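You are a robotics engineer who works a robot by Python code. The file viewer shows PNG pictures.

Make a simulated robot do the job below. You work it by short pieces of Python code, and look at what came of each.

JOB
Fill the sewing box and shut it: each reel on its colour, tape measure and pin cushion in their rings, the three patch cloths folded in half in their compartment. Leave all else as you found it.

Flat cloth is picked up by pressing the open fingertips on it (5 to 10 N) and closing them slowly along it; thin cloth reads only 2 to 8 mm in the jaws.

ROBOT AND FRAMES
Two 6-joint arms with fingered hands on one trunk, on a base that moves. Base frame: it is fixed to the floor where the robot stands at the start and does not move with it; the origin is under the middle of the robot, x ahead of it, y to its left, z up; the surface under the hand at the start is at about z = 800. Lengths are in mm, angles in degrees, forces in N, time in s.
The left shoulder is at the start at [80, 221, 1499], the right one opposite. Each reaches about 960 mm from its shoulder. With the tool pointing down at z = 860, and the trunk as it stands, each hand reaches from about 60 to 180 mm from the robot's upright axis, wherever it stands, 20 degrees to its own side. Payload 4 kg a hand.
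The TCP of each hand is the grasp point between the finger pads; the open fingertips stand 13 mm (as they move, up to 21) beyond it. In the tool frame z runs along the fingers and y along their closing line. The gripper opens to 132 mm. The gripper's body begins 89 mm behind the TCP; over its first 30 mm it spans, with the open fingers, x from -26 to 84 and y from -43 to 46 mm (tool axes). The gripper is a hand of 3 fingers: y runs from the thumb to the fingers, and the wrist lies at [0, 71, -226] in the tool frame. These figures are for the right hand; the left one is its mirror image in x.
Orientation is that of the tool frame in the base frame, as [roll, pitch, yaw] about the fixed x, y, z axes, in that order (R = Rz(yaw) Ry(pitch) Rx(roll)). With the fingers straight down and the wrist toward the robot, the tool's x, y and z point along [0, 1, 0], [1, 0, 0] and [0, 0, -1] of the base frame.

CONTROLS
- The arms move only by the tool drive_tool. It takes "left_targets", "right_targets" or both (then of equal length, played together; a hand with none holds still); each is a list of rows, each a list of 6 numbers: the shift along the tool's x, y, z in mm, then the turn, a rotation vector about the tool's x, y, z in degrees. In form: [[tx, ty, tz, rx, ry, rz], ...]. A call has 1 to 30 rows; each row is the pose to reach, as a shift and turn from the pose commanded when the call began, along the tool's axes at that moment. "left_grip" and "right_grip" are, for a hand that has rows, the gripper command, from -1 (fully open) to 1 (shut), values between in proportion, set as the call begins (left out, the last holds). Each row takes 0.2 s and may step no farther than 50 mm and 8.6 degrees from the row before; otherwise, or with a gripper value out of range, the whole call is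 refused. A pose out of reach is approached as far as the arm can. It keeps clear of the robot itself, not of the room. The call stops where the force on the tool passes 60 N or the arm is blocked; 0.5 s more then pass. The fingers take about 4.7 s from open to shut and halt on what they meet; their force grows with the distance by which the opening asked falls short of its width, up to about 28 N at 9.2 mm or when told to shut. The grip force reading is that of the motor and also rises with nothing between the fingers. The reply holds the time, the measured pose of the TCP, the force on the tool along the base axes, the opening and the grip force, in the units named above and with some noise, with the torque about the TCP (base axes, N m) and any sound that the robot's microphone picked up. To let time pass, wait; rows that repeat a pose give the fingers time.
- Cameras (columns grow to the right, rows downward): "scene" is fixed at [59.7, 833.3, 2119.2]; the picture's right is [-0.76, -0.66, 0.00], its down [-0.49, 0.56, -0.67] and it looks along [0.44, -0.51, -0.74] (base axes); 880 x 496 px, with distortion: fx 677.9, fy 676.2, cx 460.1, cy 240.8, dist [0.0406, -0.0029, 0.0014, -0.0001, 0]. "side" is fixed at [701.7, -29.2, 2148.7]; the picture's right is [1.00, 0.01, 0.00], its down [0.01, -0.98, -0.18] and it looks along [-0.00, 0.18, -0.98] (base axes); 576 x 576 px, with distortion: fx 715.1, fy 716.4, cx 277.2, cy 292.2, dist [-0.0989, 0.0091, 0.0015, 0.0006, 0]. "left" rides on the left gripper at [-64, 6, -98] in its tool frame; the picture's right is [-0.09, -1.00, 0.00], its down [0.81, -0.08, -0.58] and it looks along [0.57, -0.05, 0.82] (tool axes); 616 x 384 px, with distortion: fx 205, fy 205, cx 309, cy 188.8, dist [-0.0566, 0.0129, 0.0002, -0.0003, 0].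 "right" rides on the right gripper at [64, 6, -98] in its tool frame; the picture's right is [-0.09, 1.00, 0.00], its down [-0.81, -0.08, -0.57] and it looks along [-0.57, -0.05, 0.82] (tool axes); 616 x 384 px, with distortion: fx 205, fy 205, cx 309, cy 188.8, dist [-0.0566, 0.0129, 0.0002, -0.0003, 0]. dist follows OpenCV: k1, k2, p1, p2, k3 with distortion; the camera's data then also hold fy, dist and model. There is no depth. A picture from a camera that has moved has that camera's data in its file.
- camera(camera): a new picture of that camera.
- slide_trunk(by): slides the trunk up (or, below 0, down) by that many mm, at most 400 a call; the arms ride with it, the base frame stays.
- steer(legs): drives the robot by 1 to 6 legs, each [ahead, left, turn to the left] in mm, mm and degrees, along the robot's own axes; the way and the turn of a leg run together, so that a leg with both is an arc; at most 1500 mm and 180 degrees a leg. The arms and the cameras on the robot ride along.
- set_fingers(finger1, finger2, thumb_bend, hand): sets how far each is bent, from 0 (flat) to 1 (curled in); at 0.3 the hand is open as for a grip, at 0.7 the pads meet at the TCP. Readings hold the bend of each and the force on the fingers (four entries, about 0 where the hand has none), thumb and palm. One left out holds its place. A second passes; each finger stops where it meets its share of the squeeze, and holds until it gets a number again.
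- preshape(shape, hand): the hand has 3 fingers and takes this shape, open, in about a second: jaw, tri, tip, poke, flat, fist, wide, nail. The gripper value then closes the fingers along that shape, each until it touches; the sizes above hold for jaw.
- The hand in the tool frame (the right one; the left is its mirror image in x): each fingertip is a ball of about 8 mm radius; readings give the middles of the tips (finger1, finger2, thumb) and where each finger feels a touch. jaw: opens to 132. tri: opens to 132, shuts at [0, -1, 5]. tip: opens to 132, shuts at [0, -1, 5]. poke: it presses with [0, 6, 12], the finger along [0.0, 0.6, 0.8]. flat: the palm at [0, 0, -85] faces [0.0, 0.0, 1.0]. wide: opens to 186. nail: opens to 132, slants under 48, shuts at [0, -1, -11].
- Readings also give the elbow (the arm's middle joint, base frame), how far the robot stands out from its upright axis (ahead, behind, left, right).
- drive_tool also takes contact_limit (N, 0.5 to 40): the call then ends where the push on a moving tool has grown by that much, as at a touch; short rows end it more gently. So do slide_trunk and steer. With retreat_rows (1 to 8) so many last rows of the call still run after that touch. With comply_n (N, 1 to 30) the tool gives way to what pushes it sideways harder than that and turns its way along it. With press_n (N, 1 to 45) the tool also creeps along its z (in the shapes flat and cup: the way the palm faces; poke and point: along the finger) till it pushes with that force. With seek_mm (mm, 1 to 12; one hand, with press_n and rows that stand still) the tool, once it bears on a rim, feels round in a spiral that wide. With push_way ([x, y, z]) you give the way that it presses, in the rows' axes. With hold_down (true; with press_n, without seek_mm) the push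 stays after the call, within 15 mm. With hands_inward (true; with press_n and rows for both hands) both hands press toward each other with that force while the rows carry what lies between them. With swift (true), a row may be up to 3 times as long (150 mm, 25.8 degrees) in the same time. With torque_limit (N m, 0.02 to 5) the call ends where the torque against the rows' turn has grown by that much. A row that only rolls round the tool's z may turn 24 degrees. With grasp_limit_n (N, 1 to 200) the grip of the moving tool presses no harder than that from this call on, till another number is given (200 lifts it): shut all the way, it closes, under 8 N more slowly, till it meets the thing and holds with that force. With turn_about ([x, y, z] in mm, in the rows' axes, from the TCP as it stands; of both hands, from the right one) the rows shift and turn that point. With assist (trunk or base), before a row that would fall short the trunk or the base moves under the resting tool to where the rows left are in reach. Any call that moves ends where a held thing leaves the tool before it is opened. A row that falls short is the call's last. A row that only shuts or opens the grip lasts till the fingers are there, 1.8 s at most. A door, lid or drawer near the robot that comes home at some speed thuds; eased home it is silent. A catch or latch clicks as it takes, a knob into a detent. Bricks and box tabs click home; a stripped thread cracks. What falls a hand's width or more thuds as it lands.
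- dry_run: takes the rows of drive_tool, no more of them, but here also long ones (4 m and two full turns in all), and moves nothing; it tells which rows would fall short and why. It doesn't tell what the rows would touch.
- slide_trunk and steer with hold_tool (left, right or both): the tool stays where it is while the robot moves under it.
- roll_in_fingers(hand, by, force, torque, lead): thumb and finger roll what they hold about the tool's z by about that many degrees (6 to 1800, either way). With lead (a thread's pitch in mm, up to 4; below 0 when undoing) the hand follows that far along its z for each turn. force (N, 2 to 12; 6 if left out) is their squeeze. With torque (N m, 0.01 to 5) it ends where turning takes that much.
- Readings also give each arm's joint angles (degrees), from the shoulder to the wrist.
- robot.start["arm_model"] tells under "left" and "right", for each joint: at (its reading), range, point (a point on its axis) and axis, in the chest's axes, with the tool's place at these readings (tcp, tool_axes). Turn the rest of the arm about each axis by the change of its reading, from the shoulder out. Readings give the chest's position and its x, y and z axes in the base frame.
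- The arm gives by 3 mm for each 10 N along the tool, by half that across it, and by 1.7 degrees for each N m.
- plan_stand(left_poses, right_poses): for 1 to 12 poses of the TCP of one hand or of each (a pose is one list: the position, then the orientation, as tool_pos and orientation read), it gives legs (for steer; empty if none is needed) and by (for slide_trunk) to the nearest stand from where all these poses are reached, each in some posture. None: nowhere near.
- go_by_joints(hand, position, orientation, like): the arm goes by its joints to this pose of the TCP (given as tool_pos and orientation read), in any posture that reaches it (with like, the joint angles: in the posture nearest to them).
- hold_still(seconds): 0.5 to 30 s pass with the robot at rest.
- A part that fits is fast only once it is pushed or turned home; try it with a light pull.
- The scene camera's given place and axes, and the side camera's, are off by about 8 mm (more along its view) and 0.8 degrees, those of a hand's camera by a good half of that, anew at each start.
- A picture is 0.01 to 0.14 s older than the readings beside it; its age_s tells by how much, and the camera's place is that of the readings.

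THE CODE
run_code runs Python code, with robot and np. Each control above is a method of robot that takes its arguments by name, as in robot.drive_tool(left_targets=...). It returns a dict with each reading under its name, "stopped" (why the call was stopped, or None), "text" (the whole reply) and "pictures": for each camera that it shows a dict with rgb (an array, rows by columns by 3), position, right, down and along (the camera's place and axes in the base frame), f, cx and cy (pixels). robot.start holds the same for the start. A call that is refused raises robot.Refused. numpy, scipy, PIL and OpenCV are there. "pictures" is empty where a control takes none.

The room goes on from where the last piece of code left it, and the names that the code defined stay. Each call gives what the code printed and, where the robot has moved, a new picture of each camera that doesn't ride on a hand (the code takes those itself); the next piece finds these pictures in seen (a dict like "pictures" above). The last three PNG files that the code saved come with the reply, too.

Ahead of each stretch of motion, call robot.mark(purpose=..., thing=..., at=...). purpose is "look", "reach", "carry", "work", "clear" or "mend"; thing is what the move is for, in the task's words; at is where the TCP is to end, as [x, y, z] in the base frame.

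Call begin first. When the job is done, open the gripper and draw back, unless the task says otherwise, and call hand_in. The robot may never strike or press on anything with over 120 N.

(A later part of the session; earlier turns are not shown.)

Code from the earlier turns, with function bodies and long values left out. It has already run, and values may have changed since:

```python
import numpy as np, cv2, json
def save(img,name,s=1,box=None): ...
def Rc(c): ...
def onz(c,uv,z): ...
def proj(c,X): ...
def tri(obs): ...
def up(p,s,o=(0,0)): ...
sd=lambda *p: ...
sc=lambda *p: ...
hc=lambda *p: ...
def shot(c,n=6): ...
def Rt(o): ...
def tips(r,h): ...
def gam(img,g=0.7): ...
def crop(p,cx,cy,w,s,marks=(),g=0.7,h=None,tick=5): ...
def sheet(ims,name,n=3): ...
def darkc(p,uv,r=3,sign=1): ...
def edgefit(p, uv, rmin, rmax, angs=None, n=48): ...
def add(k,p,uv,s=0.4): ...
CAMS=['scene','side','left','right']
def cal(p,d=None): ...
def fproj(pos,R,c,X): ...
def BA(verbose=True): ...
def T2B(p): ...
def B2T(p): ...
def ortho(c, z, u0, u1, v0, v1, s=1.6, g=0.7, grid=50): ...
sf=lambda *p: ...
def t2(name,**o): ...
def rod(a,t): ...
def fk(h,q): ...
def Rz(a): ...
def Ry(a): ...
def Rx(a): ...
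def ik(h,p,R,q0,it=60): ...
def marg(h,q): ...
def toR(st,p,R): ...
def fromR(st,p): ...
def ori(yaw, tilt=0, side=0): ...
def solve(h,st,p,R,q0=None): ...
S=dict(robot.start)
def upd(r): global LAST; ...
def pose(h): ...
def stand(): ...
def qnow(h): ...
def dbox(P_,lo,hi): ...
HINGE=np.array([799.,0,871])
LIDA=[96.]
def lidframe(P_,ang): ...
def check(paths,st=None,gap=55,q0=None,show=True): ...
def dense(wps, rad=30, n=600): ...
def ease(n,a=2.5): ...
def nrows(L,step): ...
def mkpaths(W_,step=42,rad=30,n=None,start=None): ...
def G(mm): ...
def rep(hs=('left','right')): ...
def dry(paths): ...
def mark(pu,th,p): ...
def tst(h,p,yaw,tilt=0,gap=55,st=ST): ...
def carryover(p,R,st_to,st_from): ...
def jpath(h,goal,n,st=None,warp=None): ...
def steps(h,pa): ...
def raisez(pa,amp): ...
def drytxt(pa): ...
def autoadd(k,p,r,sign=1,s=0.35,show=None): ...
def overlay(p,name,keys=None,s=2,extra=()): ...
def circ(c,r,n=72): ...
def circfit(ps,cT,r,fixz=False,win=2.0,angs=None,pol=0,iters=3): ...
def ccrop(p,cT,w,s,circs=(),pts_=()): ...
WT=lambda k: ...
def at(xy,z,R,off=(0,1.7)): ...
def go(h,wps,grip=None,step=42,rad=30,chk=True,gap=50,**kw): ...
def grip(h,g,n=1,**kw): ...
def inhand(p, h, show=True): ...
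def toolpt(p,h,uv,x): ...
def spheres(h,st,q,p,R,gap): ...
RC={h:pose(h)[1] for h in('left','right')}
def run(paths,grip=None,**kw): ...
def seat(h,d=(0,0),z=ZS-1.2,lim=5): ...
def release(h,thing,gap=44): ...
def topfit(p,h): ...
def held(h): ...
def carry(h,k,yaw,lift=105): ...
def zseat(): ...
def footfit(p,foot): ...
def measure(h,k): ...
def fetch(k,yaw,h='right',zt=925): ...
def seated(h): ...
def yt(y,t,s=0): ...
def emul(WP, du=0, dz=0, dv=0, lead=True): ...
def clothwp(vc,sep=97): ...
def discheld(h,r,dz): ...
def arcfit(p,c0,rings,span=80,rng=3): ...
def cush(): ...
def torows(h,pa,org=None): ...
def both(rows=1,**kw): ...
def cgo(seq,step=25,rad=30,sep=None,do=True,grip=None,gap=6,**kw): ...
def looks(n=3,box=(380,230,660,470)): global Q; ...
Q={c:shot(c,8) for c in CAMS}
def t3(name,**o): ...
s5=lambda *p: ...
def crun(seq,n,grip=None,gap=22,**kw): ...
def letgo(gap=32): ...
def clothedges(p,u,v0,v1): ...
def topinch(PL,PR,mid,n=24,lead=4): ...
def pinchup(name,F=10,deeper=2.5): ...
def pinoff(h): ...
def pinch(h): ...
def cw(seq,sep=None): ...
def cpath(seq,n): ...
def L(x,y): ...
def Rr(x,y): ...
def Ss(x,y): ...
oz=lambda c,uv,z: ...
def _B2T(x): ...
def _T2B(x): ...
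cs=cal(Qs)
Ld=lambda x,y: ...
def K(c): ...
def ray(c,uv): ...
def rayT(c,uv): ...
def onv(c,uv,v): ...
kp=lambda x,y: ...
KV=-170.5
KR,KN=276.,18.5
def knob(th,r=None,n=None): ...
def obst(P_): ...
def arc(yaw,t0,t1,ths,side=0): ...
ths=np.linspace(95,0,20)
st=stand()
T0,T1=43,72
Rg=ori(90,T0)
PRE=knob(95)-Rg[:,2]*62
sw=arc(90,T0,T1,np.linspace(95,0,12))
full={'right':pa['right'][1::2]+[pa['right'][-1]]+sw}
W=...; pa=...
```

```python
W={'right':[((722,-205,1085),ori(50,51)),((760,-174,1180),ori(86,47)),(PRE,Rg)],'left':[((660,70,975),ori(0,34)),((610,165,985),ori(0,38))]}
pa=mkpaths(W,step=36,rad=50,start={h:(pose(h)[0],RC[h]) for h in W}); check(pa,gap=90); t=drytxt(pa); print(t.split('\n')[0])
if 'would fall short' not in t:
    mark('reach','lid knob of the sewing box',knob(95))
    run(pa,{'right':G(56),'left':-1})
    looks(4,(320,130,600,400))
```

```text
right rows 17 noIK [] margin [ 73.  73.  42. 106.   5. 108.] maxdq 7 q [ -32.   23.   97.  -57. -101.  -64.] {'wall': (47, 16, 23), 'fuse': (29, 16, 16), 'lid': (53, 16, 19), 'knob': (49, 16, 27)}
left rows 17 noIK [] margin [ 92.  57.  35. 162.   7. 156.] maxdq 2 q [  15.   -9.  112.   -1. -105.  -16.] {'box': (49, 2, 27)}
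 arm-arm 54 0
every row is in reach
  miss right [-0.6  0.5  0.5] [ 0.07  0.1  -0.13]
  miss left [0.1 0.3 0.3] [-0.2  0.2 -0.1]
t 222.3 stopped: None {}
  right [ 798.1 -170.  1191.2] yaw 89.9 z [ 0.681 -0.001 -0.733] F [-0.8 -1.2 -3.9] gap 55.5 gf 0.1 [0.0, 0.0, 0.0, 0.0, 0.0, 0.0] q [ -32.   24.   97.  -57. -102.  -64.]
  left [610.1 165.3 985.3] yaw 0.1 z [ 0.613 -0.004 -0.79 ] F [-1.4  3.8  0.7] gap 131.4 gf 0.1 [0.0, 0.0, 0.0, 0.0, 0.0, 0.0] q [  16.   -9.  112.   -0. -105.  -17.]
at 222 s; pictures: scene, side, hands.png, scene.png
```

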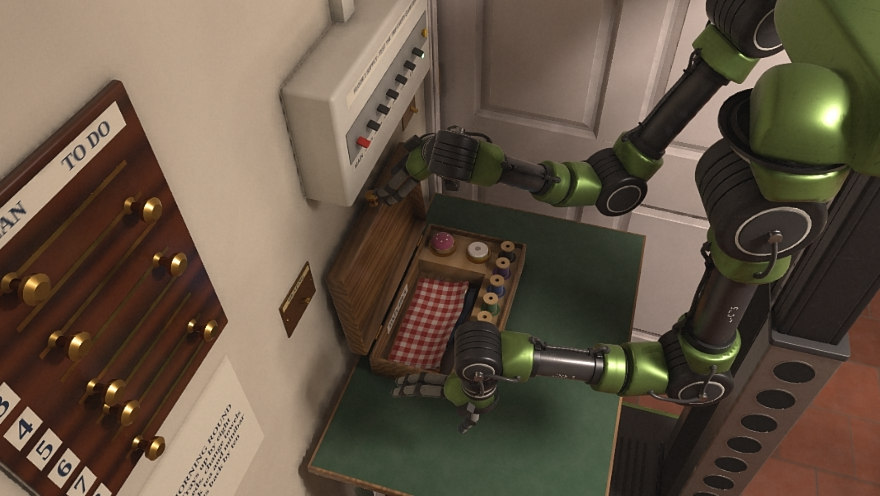

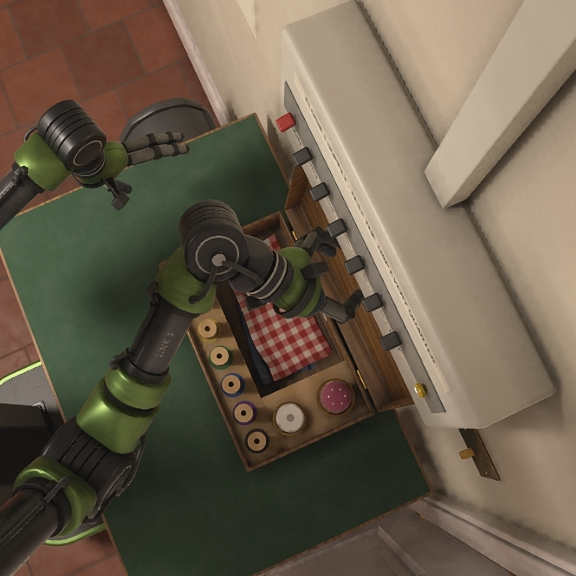

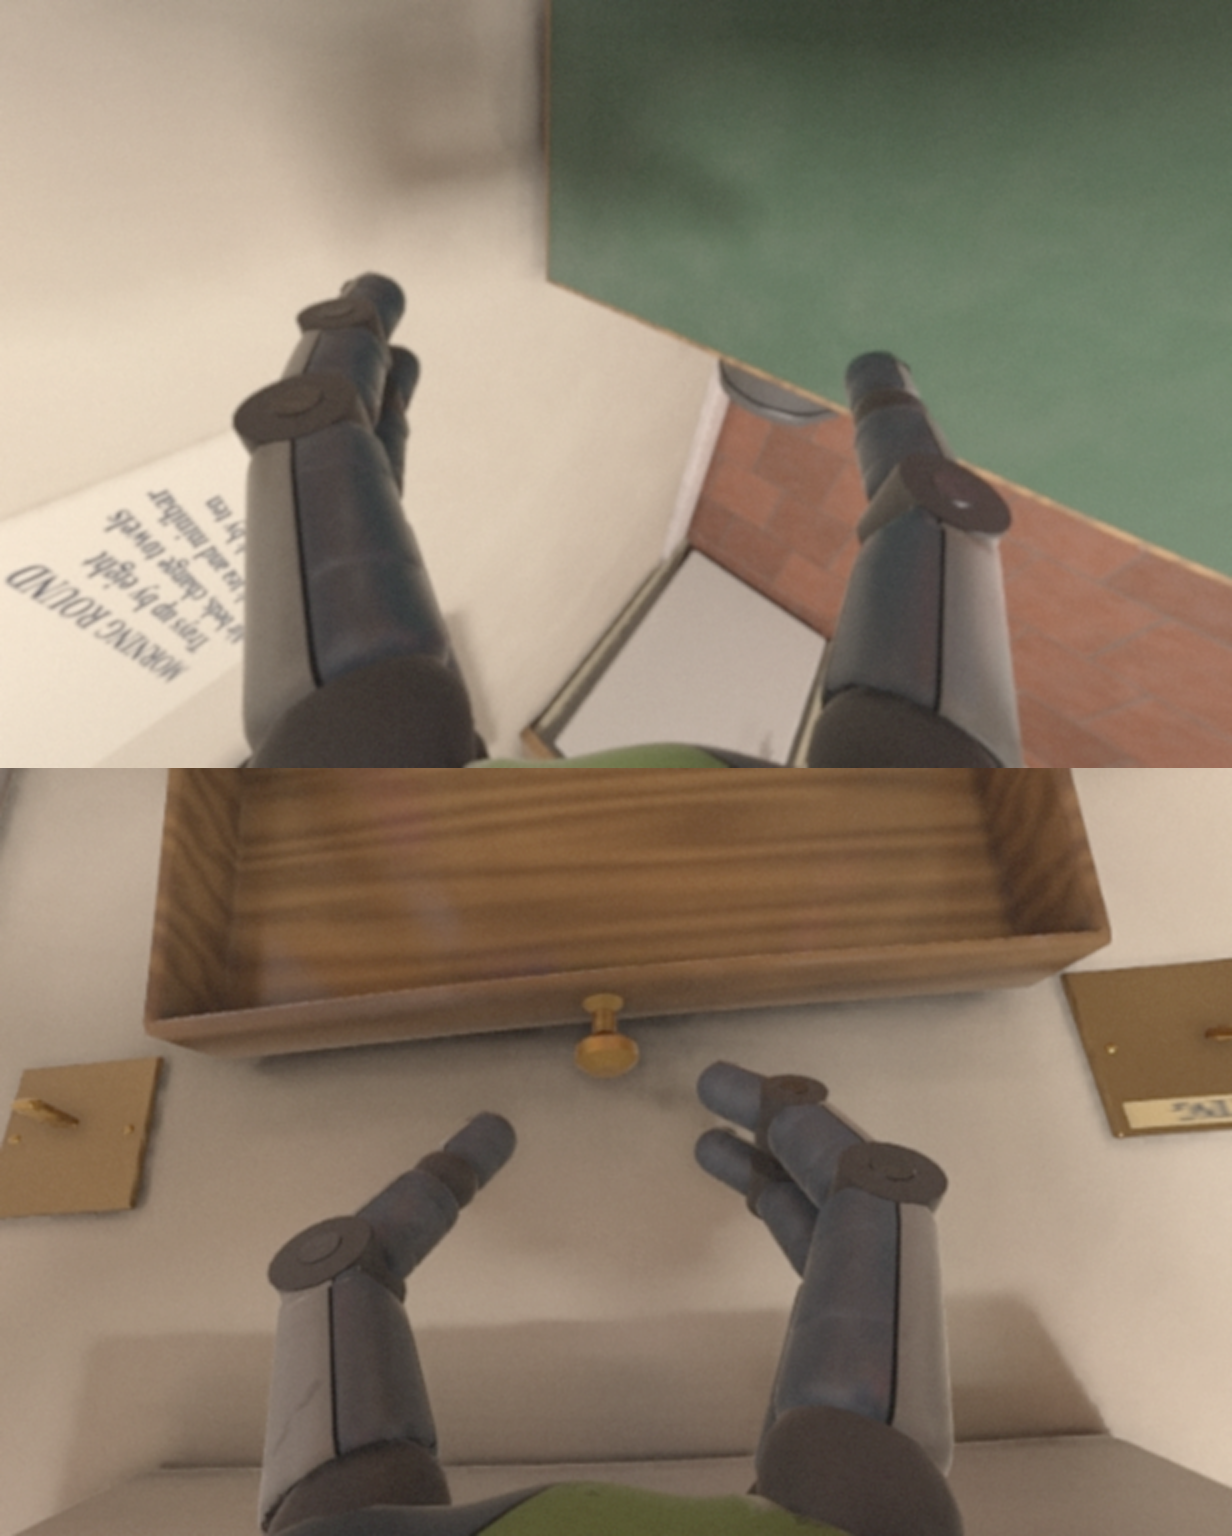

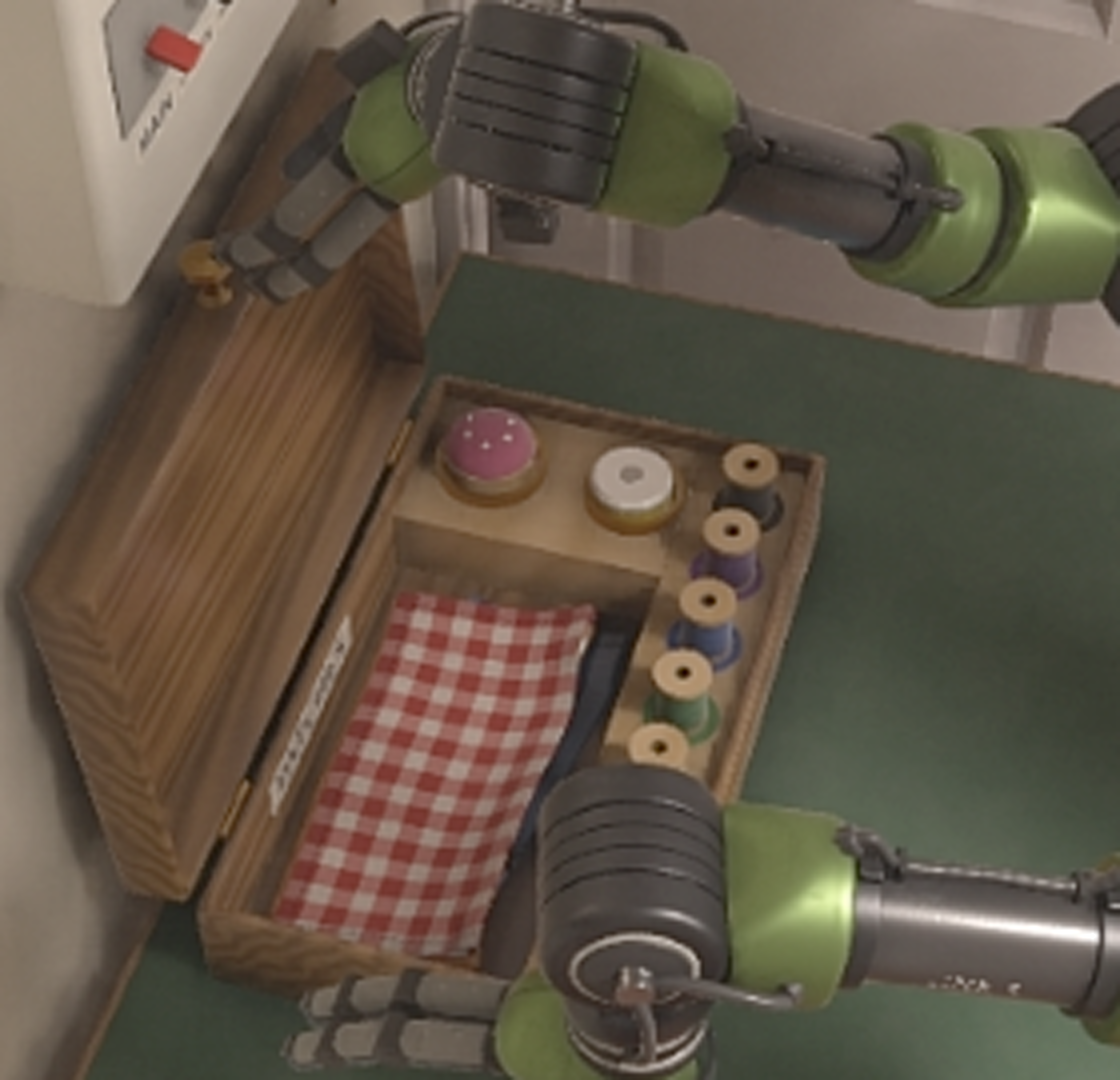

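```python
CQ={c:cal(Q[c]) for c in CAMS}; CQ['scene']=cs
save(gam(Q['right']['rgb']),'k.png',16,(272,100,332,165))
for nm,X in[('top',knob(95,282)),('head',knob(95)),('base',knob(95,252.5))]:
    uv=proj(CQ['right'],_T2B(X)); print(nm,X.round(1),((uv+.5-[272,100])*16).round())
o=ortho(CQ['side'],820,540,830,-390,60,2.5); save(o,'ortho.png')
```

```text
top [ 841.5 -170.5 1151.3] [503. 816.]
head [ 841.  -170.5 1145.3] [496. 708.]
base [ 838.9 -170.5 1121.9] [469. 298.]
at 222 s; pictures: k.png, ortho.png
```

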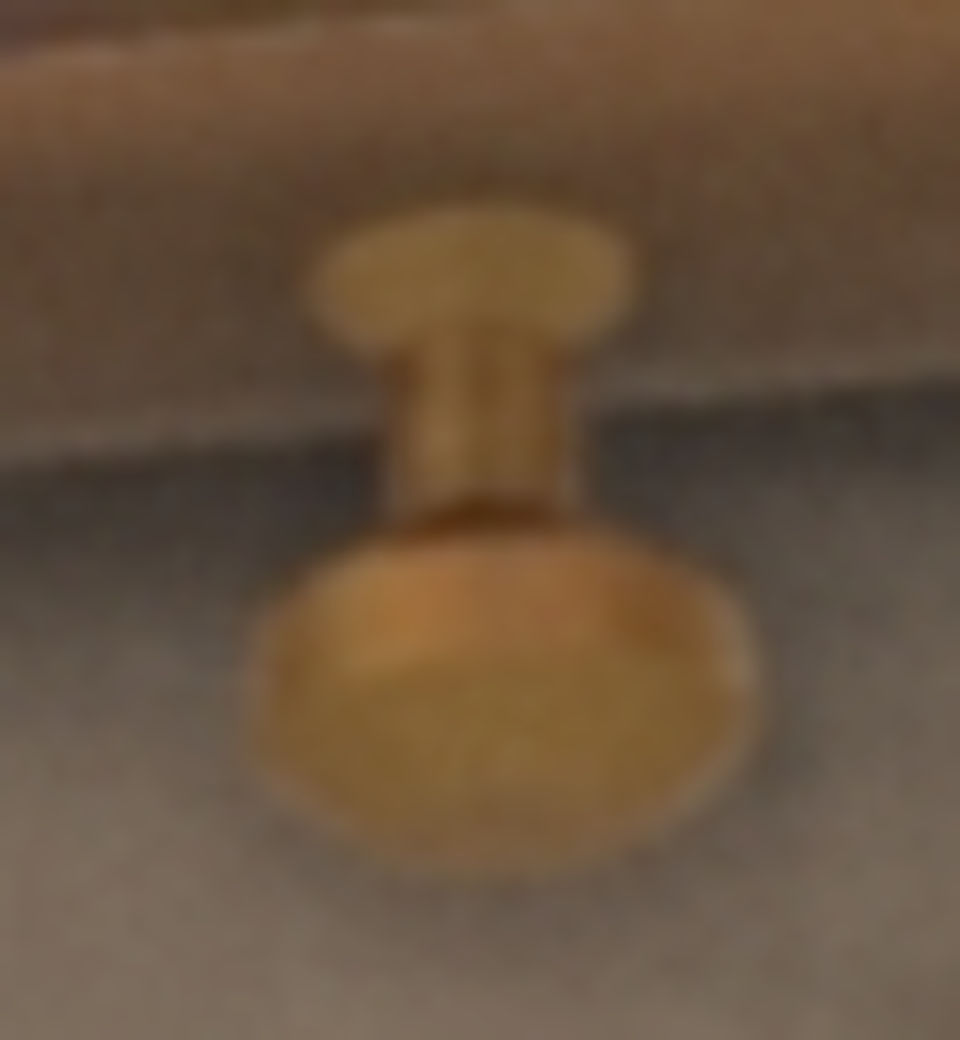

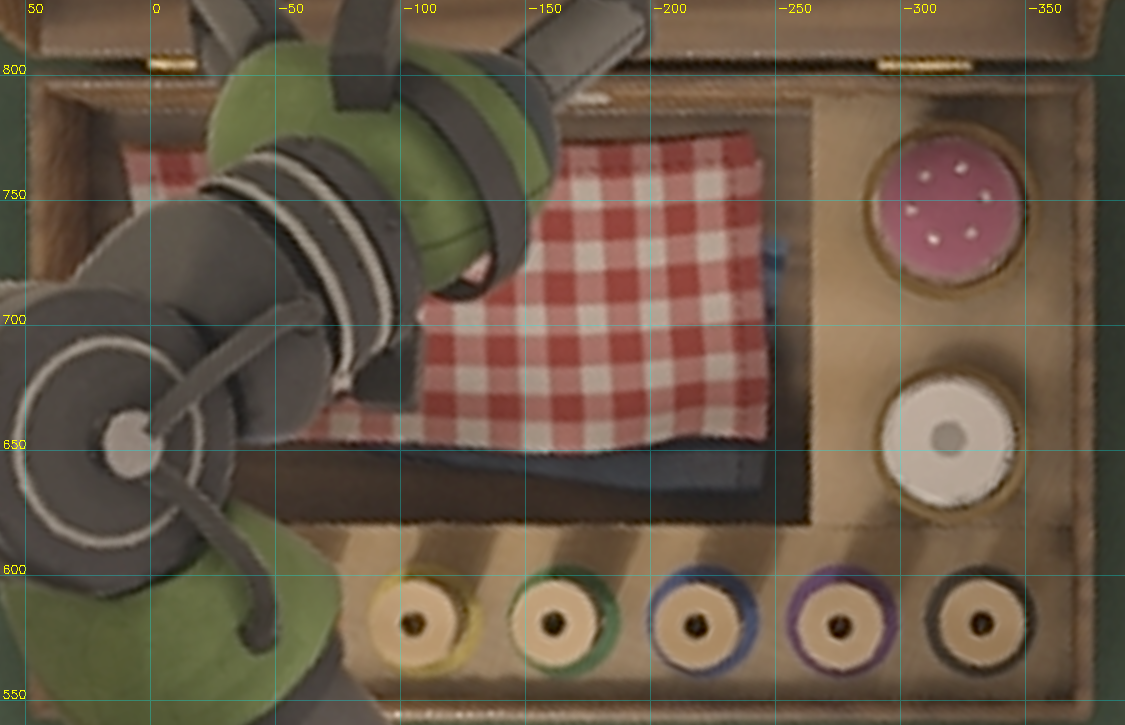

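```python
hk=lambda *p: up(p,16,(272,100))
for nm,a,b in[('top',(506,765),(402,342)),('head',(503,700),(405,372)),('base',(473,285),(447,592))]:
    X,e=tri([(CQ['right'],hk(*a)),(cs,kp(*b))]); X=_B2T(X); print(nm,X.round(1),e,lidframe(X[None],95.).round(1))
X,e=tri([(CQ['right'],hk(503,700)),(cs,kp(405,372))]); d=np.linalg.norm(X-CQ['right']['position'])
print('dia',np.linalg.norm(ray(CQ['right'],hk(245,715))-ray(CQ['right'],hk(765,680)))*d,'stem',np.linalg.norm(ray(CQ['right'],hk(385,440))-ray(CQ['right'],hk(582,425)))*d)
# lid's front corners
for nm,a,b in[('L in',(1110,940-768),(165,765)),('R in',(146,1027-768),(516,67))]:
    X,e=tri([(CQ['right'],hc(*a)),(cs,Ld(*b))]); X=_B2T(X); print(nm,X.round(1),e,lidframe(X[None],95.).round(1))
```

```text
top [ 840.4 -170.1 1149. ] [array([-0. ,  0.1]), array([0., 0.])] [[ 279.6 -170.1   17.6]]
head [ 840.5 -170.1 1145.3] [array([-0.1,  0.2]), array([0. , 0.1])] [[ 275.9 -170.1   18.1]]
base [ 839.3 -169.9 1120.5] [array([ 0.3, -0.5]), array([-0.1, -0.2])] [[ 251.1 -169.9   19. ]]
dia 27.819898321936613 stem 10.38279853809492
L in [ 821.7   35.3 1119.2] [array([ 2.6, -2.6]), array([-0.7, -0.8])] [[248.3  35.3   1.6]]
R in [ 826.3 -380.7 1115.7] [array([-0.4,  0. ]), array([-0.1,  0.1])] [[ 245.2 -380.7    6.5]]
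at 222 s; pictures: none, as the robot has not moved
```

```python
KR,KN,KV=275.9,18.1,-170.1
OFF=np.array([0,1.5,3.5])
def at_knob(th):
    R=ori(90,T1+(T0-T1)*th/95.); return knob(th)-R@OFF,R
pg,Rg=at_knob(95); p0=pose('right')[0]
pa={'right':[(p0+(pg-p0)*s,Rg) for s in(.15,.42,.68,.86,.96,1)]}
check(pa,gap=46); t=drytxt(pa); print(t.split('\n')[0])
if 'would fall short' not in t:
    mark('reach','lid knob of the sewing box',pg)
    r=run(pa,{'right':G(44)})
    F0=np.array(S['right_wrist_force']); print(F0)
    Qk=shot('right',2); ck=cal(Qk)
    save(gam(Qk['rgb']),'k.png',6,(220,90,400,260)); print(((proj(ck,_T2B(knob(95)))+.5-[220,90])*6).round(), pose('right')[1].T@(knob(95)-pose('right')[0]))
```

```text
right rows 6 noIK [] margin [ 76.  90.  51. 107.  14. 109.] maxdq 3 q [-29.  26.  85. -55. -95. -57.] {'wall': (8, 5, 23), 'fuse': (20, 3, 15), 'lid': (5, 5, 19), 'knob': (8, 5, 19)}
 arm-arm 189 1
every row is in reach
  miss right [-0.1  0.1 -0.1] [ 0.07  0.1  -0.13]
t 224.4 stopped: None {}
  right [ 838.1 -171.5 1147.7] yaw 89.9 z [ 0.681 -0.001 -0.733] F [-1.9 -0.7 -3.6] gap 43.7 gf 0.0 [0.0, 0.1, 0.1, 0.0, 0.0, 0.0] q [-30.  26.  85. -55. -95. -57.]
[-1.5 -1.4 -3.6]
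[504. 549.] [-0.16525139  1.44312577  3.46975005]
at 224 s; pictures: scene, side, k.png
```

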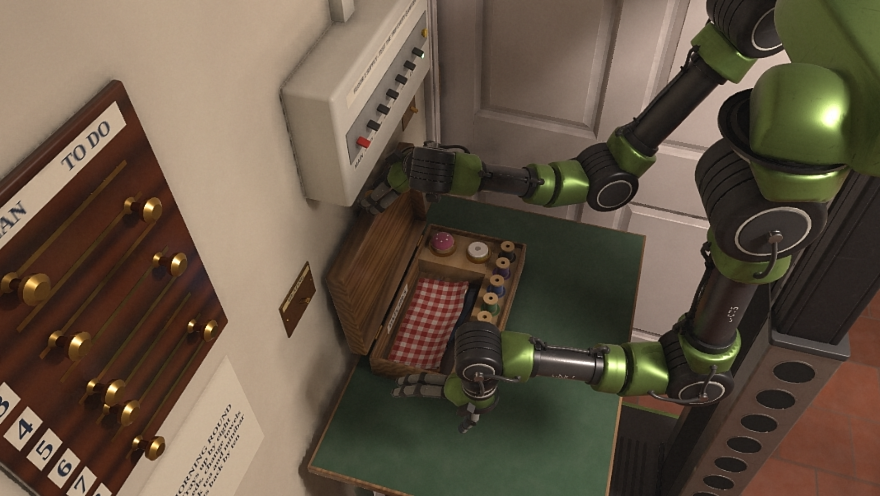

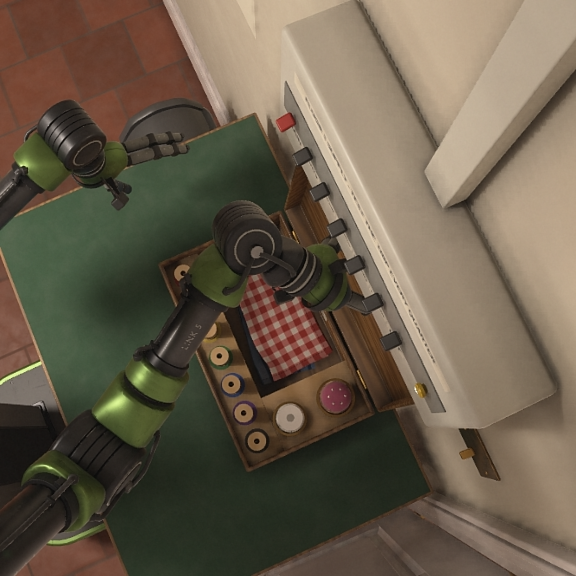

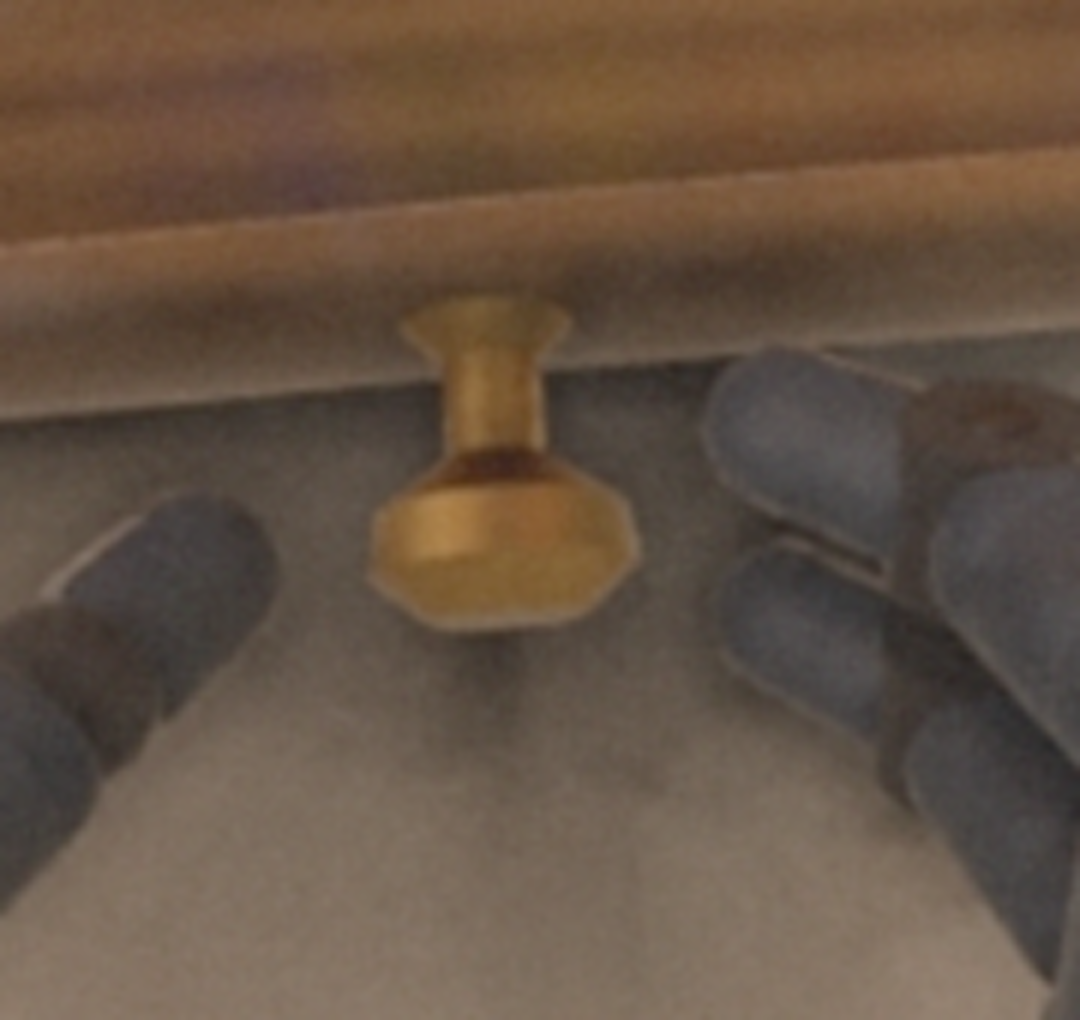

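```python
r=grip('right',1,grasp_limit_n=15); print(r['text'][:900])
Qk=shot('right',2); save(gam(Qk['rgb']),'k.png',6,(220,90,400,260))
ths=95-(95-48)*ease(14); pa={'right':[at_knob(t) for t in ths]}; print(ths.round(1)); print(drytxt(pa).split('\n')[0])
```

```text
t 226.5 stopped: None {}
  right [ 838.2 -173.5 1147.2] yaw 89.8 z [ 0.681  0.    -0.733] F [ 0.1 -4.2 -3.4] gap 18.3 gf 15.1 [6.2, 7.0, 0.1, 0.1, 14.6, 0.0] q [-30.  26.  85. -55. -95. -57.]
  tips [[11.7, 16.0, 5.5], [-12.5, 16.0, 4.9], [-0.1, -17.0, 3.3]]
time_s: 226.5
left_tool_pos: [487.4, 402.3, 985.2]
left_orientation: [142.2, 0.2, 114.3]
left_wrist_force: [-2.4, 2.3, 0.9]
left_mean force: [-2.44, 2.35, 0.84]
left_wrist_torque: [-0.23, -0.05, -0.12]
left_finger_gap: 131.4
left_finger_force: 0.0
left_shape: jaw
left_bend: [0.3, 0.3, 0.3]
left_finger forces: [0.0, 0.1, 0.1, 0.1, 0.0, 0.0]
left_fingertips: [[-11.6, 74.0, 4.8], [12.3, 73.9, 5.5], [-0.3, -75.1, 3.4]]
left_joint angles: [16.2, -9.0, 0.0, 112.1, -0.4, -105.1, -16.6]
left_elbow: [151.0, 144.0, 1168.0]
right_tool_pos: [835.0, 188.3, 1147.2]
right_orientation: [179.7, 42.9, -156.0]
right_wrist_force: [1.8, -3.8, -3.4]
right_mean force: [0.15, -2.44, -3.59]
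right_wrist_torque: [0.29, -0.45, 0.17]
right_finger_gap: 18.3
right_finger_force: 15.1
right_shape: jaw
right_bend: [0.65, 0.65, 0.65]
right_finger forces: [6.2, 7.0, 0.1, 0.1, 14.6, 0.0]
right_fingertips: [[11.7, 16.0, 5.5]
[93.8 91.  87.1 83.2 79.3 75.4 71.5 67.6 63.7 59.8 55.9 52.  49.2 48. ]
every row is in reach
at 226 s; pictures: scene, side, k.png
```

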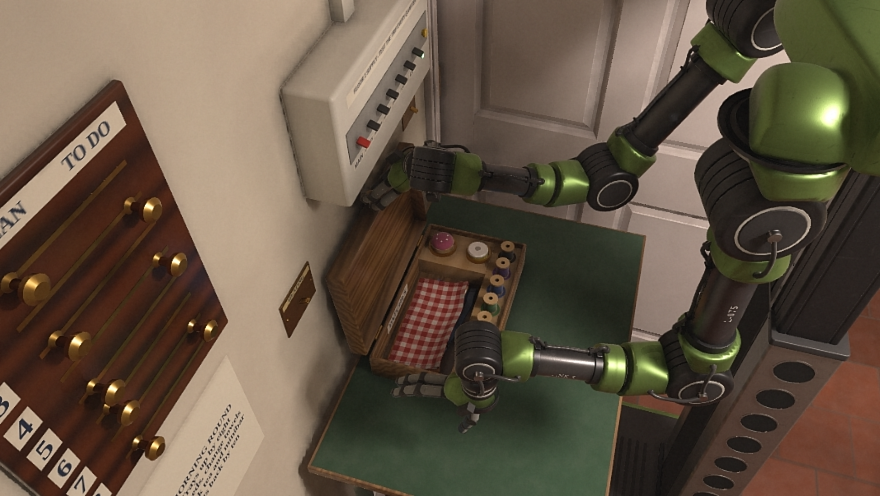

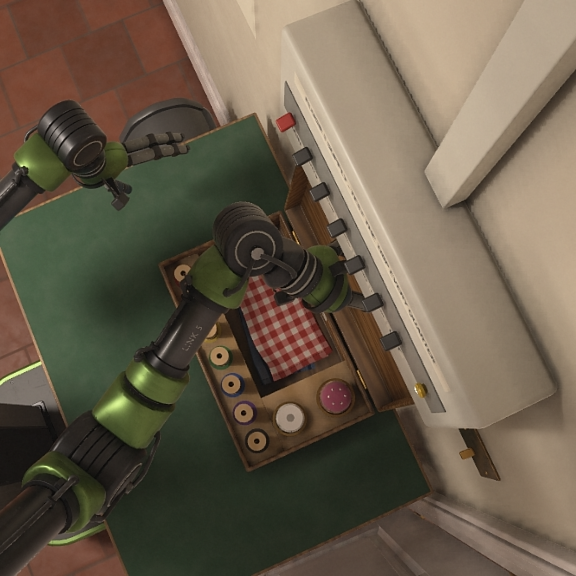

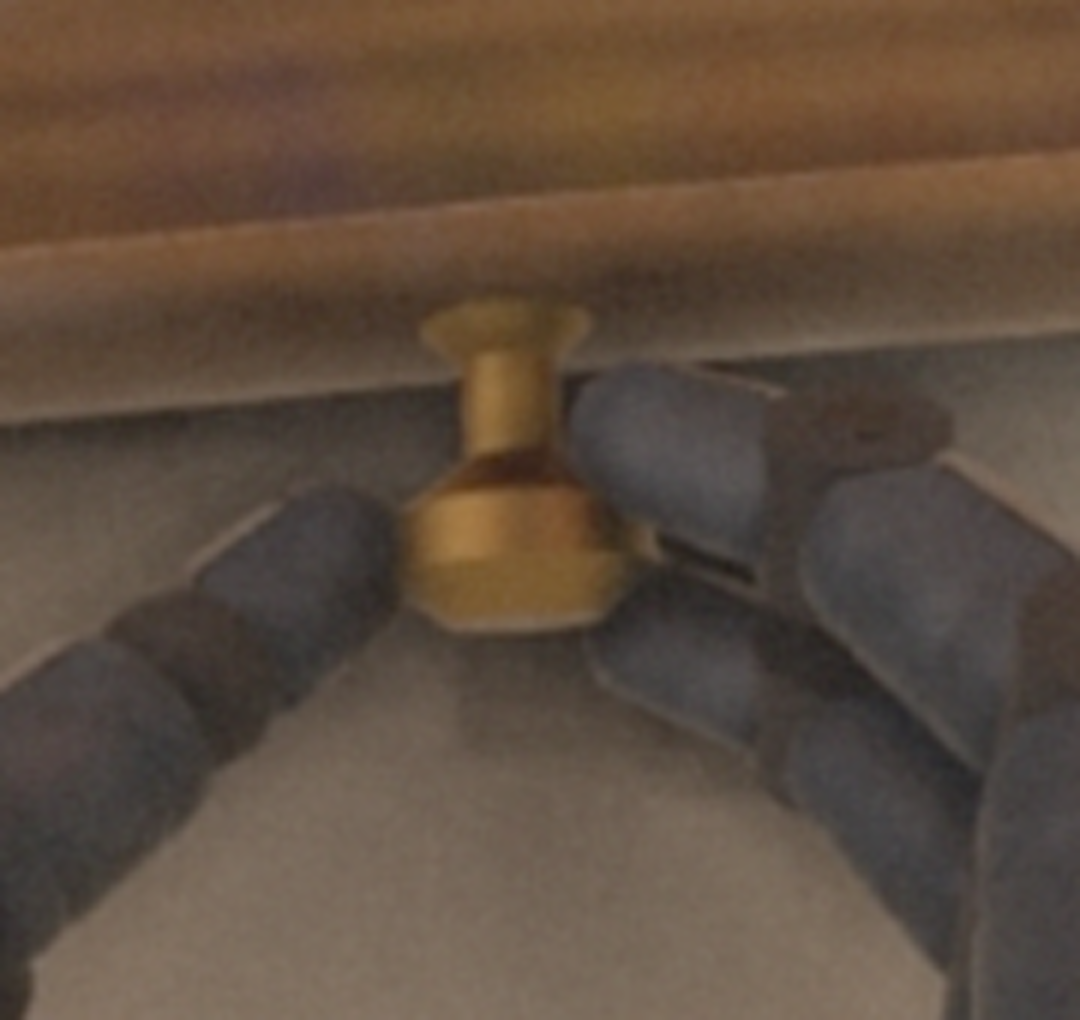

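```python
p0,R0=pose('right'); OFF0=R0.T@(knob(95)-p0); print(OFF0)
def at_knob(th):
    s=np.clip(th/95.,0,1); R=ori(90,T1+(T0-T1)*th/95.); off=OFF0*s+np.array([0,2.2,3.2])*(1-s); return knob(th)-R@off,R
ths=95-(95-48)*ease(14); pa={'right':[at_knob(t) for t in ths]}
mark('work','lid of the sewing box',at_knob(0)[0])
r=run(pa); LIDA[0]=48.
print(S['right_fingertips'],S['right_touch'],[l for l in r['text'].split('\n') if 'sound' in l.lower() or 'heard' in l.lower()])
Qk=shot('right',2); ck=cal(Qk); save(gam(Qk['rgb']),'k.png',6,(220,90,400,260)); print(((proj(ck,_T2B(knob(48)))+.5-[220,90])*6).round())
```

```text
[-0.40612348  3.36112339  3.02614451]
  miss right [-1.8  0.7  1.9] [ 0.32 -0.65  0.01]
t 229.9 stopped: None {}
  right [ 622.8 -172.2 1092.6] yaw 90.0 z [ 0.848  0.003 -0.53 ] F [-4.  -2.   0.1] gap 18.3 gf 14.9 [8.7, 16.6, 0.0, 0.1, 16.1, 0.0] q [ -51.   -6.  110.  -68. -101.  -32.]
[[12.2, 16.7, 5.5], [-11.6, 14.7, 3.4], [-0.3, -18.1, 3.7]] [[8.7, 12.6, 4.8], [-7.3, 13.7, 4.9], [0.1, -12.1, 4.8]] []
[509. 531.]
at 230 s; pictures: scene, side, k.png
```

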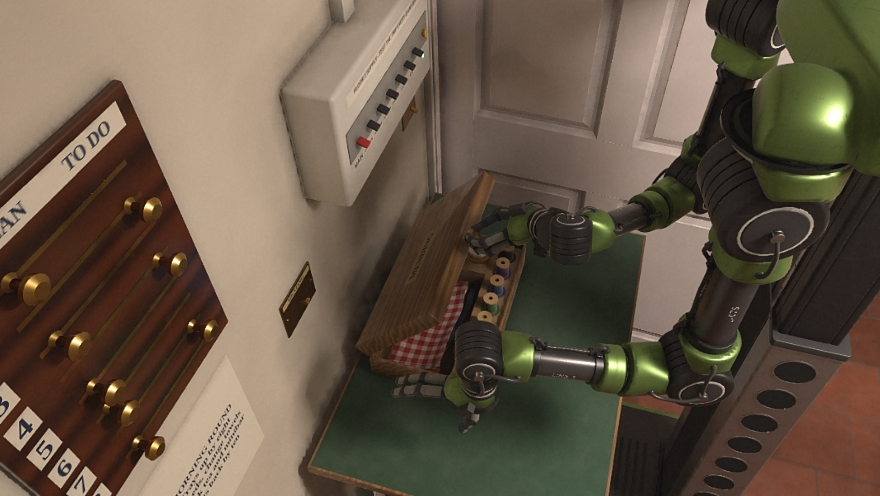

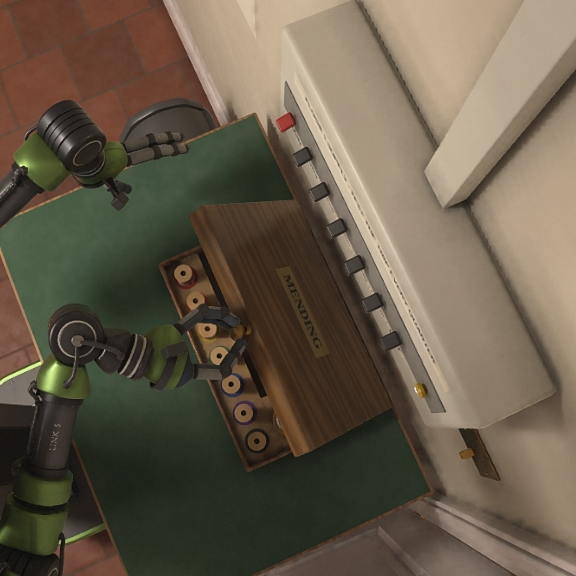

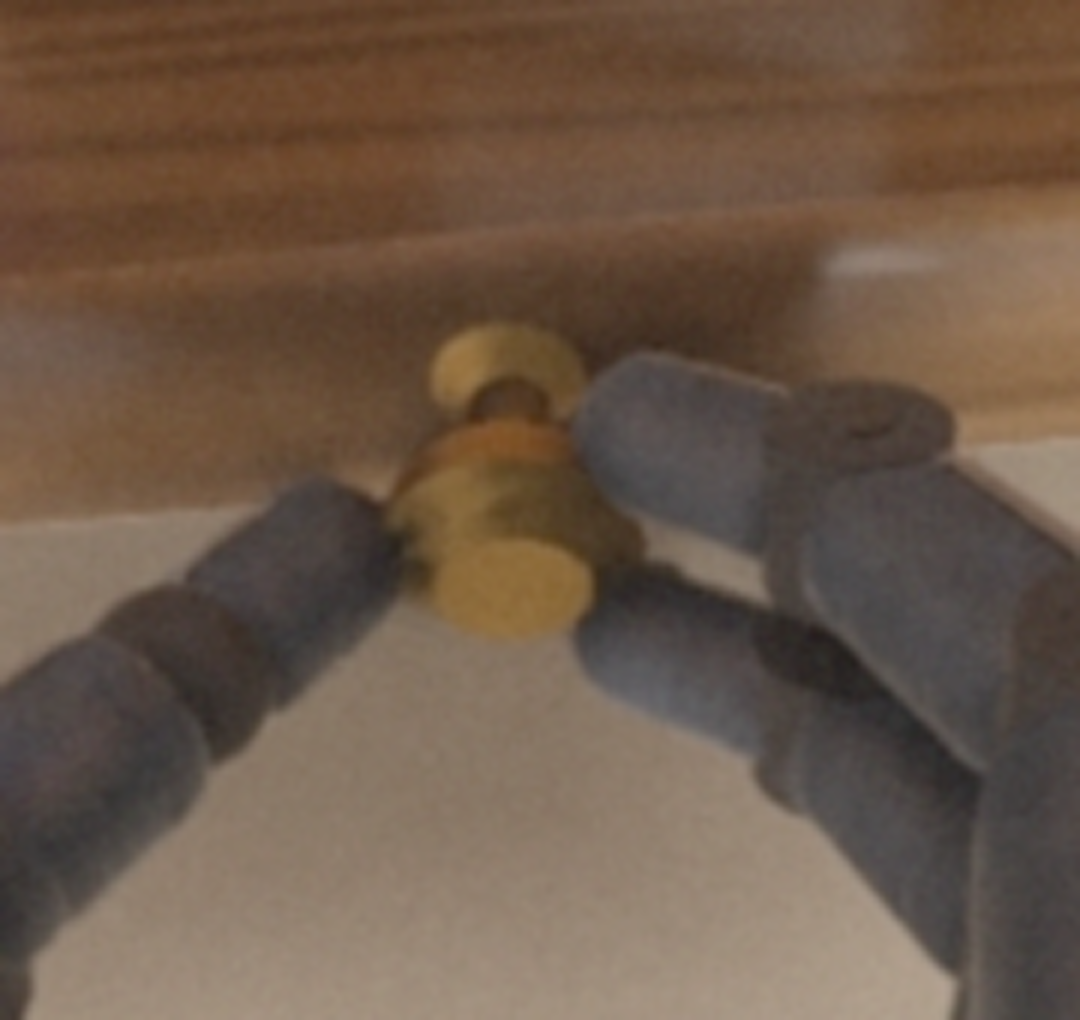

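```python
pc,Rcmd=pa['right'][-1]; tm=T1+(T0-T1)*48/95.; offm=Rcmd.T@(knob(48)-pc)
def at_knob2(th):
    s=th/48.; R=ori(90,78+(tm-78)*s); off=offm*max(s,0)+np.array([0,2.4,3.6])*(1-max(s,0)); return knob(th)-R@off,R
ths=48-(48-3.5)*ease(15,3); pa2={'right':[at_knob2(t) for t in ths]}
for t_,(p,R) in list(zip(ths,pa2['right']))[-1:]:
    LIDA[0]=t_; check(pa2,gap=20)
rows=torows('right',pa2['right'],(pc,Rcmd)); t=robot.dry_run(right_targets=rows)['text']; print(t.split('\n')[0])
if 'would fall short' not in t:
    r=upd(robot.drive_tool(right_targets=rows)); rep(['right']); print(pose('right')[0]-pa2['right'][-1][0]); print([l for l in r['text'].split('\n') if not l.startswith(('left','right','chest','trunk','robot','stands','time'))])
    print(S['right_fingertips'])
    Qk=shot('right',2); ck=cal(Qk); save(gam(Qk['rgb']),'k.png',5,(200,40,420,260)); print(((proj(ck,_T2B(knob(3.5)))+.5-[200,40])*5).round())
```

```text
right rows 15 noIK [] margin [ 34.  53.  37.  94.   9. 140.] maxdq 6 q [ -73.   -6.   65.  -68. -105.   27.] {'table': (49, 14, 17), 'lid': (11, 13, 23), 'knob': (-6, 14, 19), 'box': (27, 14, 19)}
 arm-arm 116 3
every row is in reach
t 233.5 stopped: None {}
  right [ 519.8 -172.7  908.1] yaw 90.0 z [ 0.974  0.    -0.228] F [-4.4 -5.6 -4.5] gap 18.0 gf 14.8 [10.4, 7.3, 0.0, 0.1, 16.2, 0.0] q [ -73.   -6.   65.  -68. -105.   27.]
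[-0.94734182 -0.12547753  0.37255937]
[]
[[12.3, 18.7, 4.9], [-12.2, 17.9, 4.8], [0.3, -16.6, 3.7]]
[528. 700.]
at 233 s; pictures: scene, side, k.png
```

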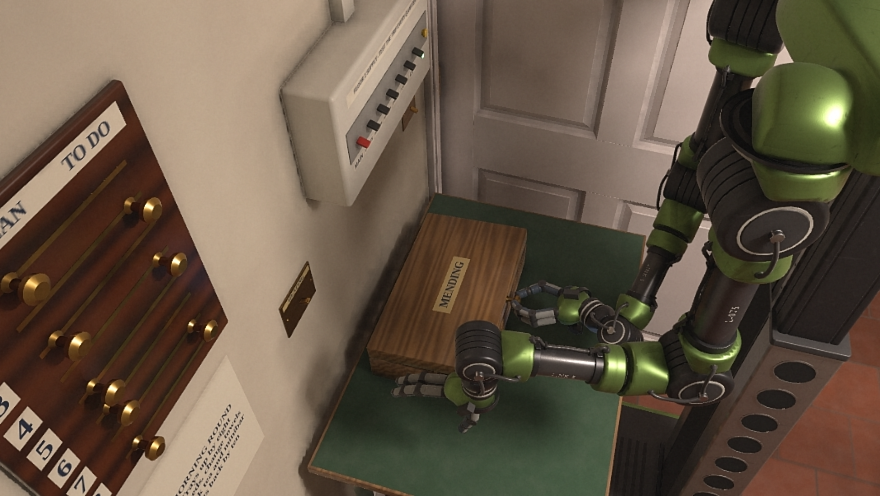

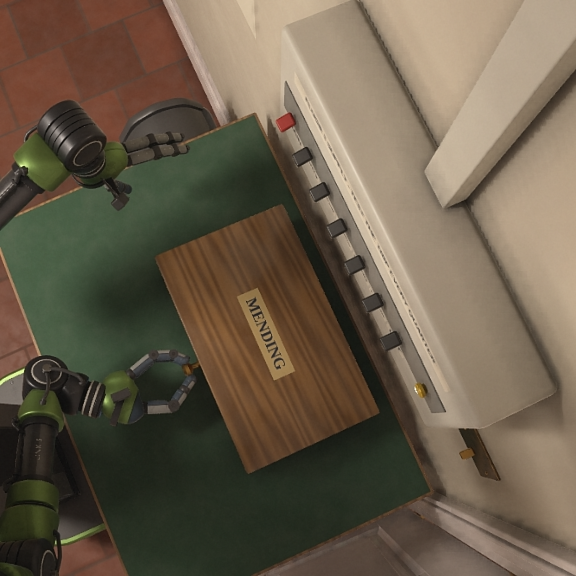

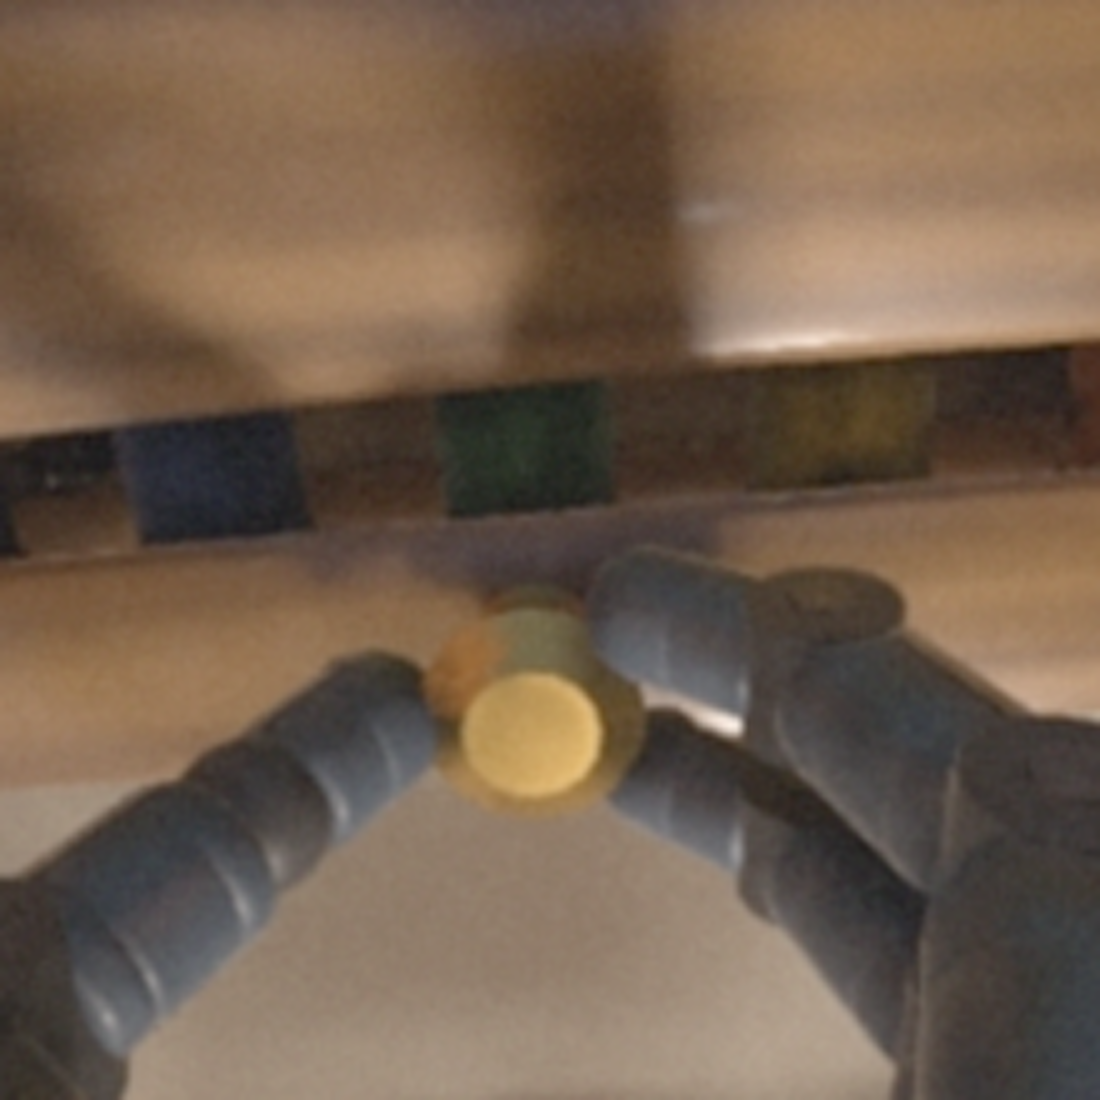

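```python
pc,Rcmd=pa2['right'][-1]; k0=knob(3.5)
ths=[2.6,1.7,0.9,0.3,-0.2,-0.6,-1.0,-1.4]
rows=torows('right',[(pc+knob(t)-k0+[-.1*(i+1),0,0],Rcmd) for i,t in enumerate(ths)],(pc,Rcmd)); t=robot.dry_run(right_targets=rows)['text']; print(t.split('\n')[0])
if 'would fall short' not in t:
    r=upd(robot.drive_tool(right_targets=rows,contact_limit=5)); rep(['right']); print([l for l in r['text'].split('\n') if not l.startswith(('left','right','chest','trunk','robot','stands','time'))])
    Qk=shot('right',3); ck=cal(Qk); save(gam(Qk['rgb']),'k.png',2); save(gam(Qk['rgb']),'k2.png',5,(200,40,420,260))
```

```text
every row is in reach
t 235.7 stopped: stopped in row 8 (right hand): the force on the tool changed by as much as was asked; the commanded pose now lies on the row's line, as far along as the tool got {}
  right [ 518.2 -172.3  888.6] yaw 90.0 z [ 0.974  0.    -0.227] F [ 0.7 -0.8 -1.3] gap 18.0 gf 14.6 [10.4, 7.9, 0.0, 0.0, 15.5, 0.0] q [ -73.   -3.   58.  -67. -104.   31.]
["stopped in row 8 (right hand): the force on the tool changed by as much as was asked; the commanded pose now lies on the row's line, as far along as the tool got"]
at 236 s; pictures: scene, side, k.png, k2.png
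```

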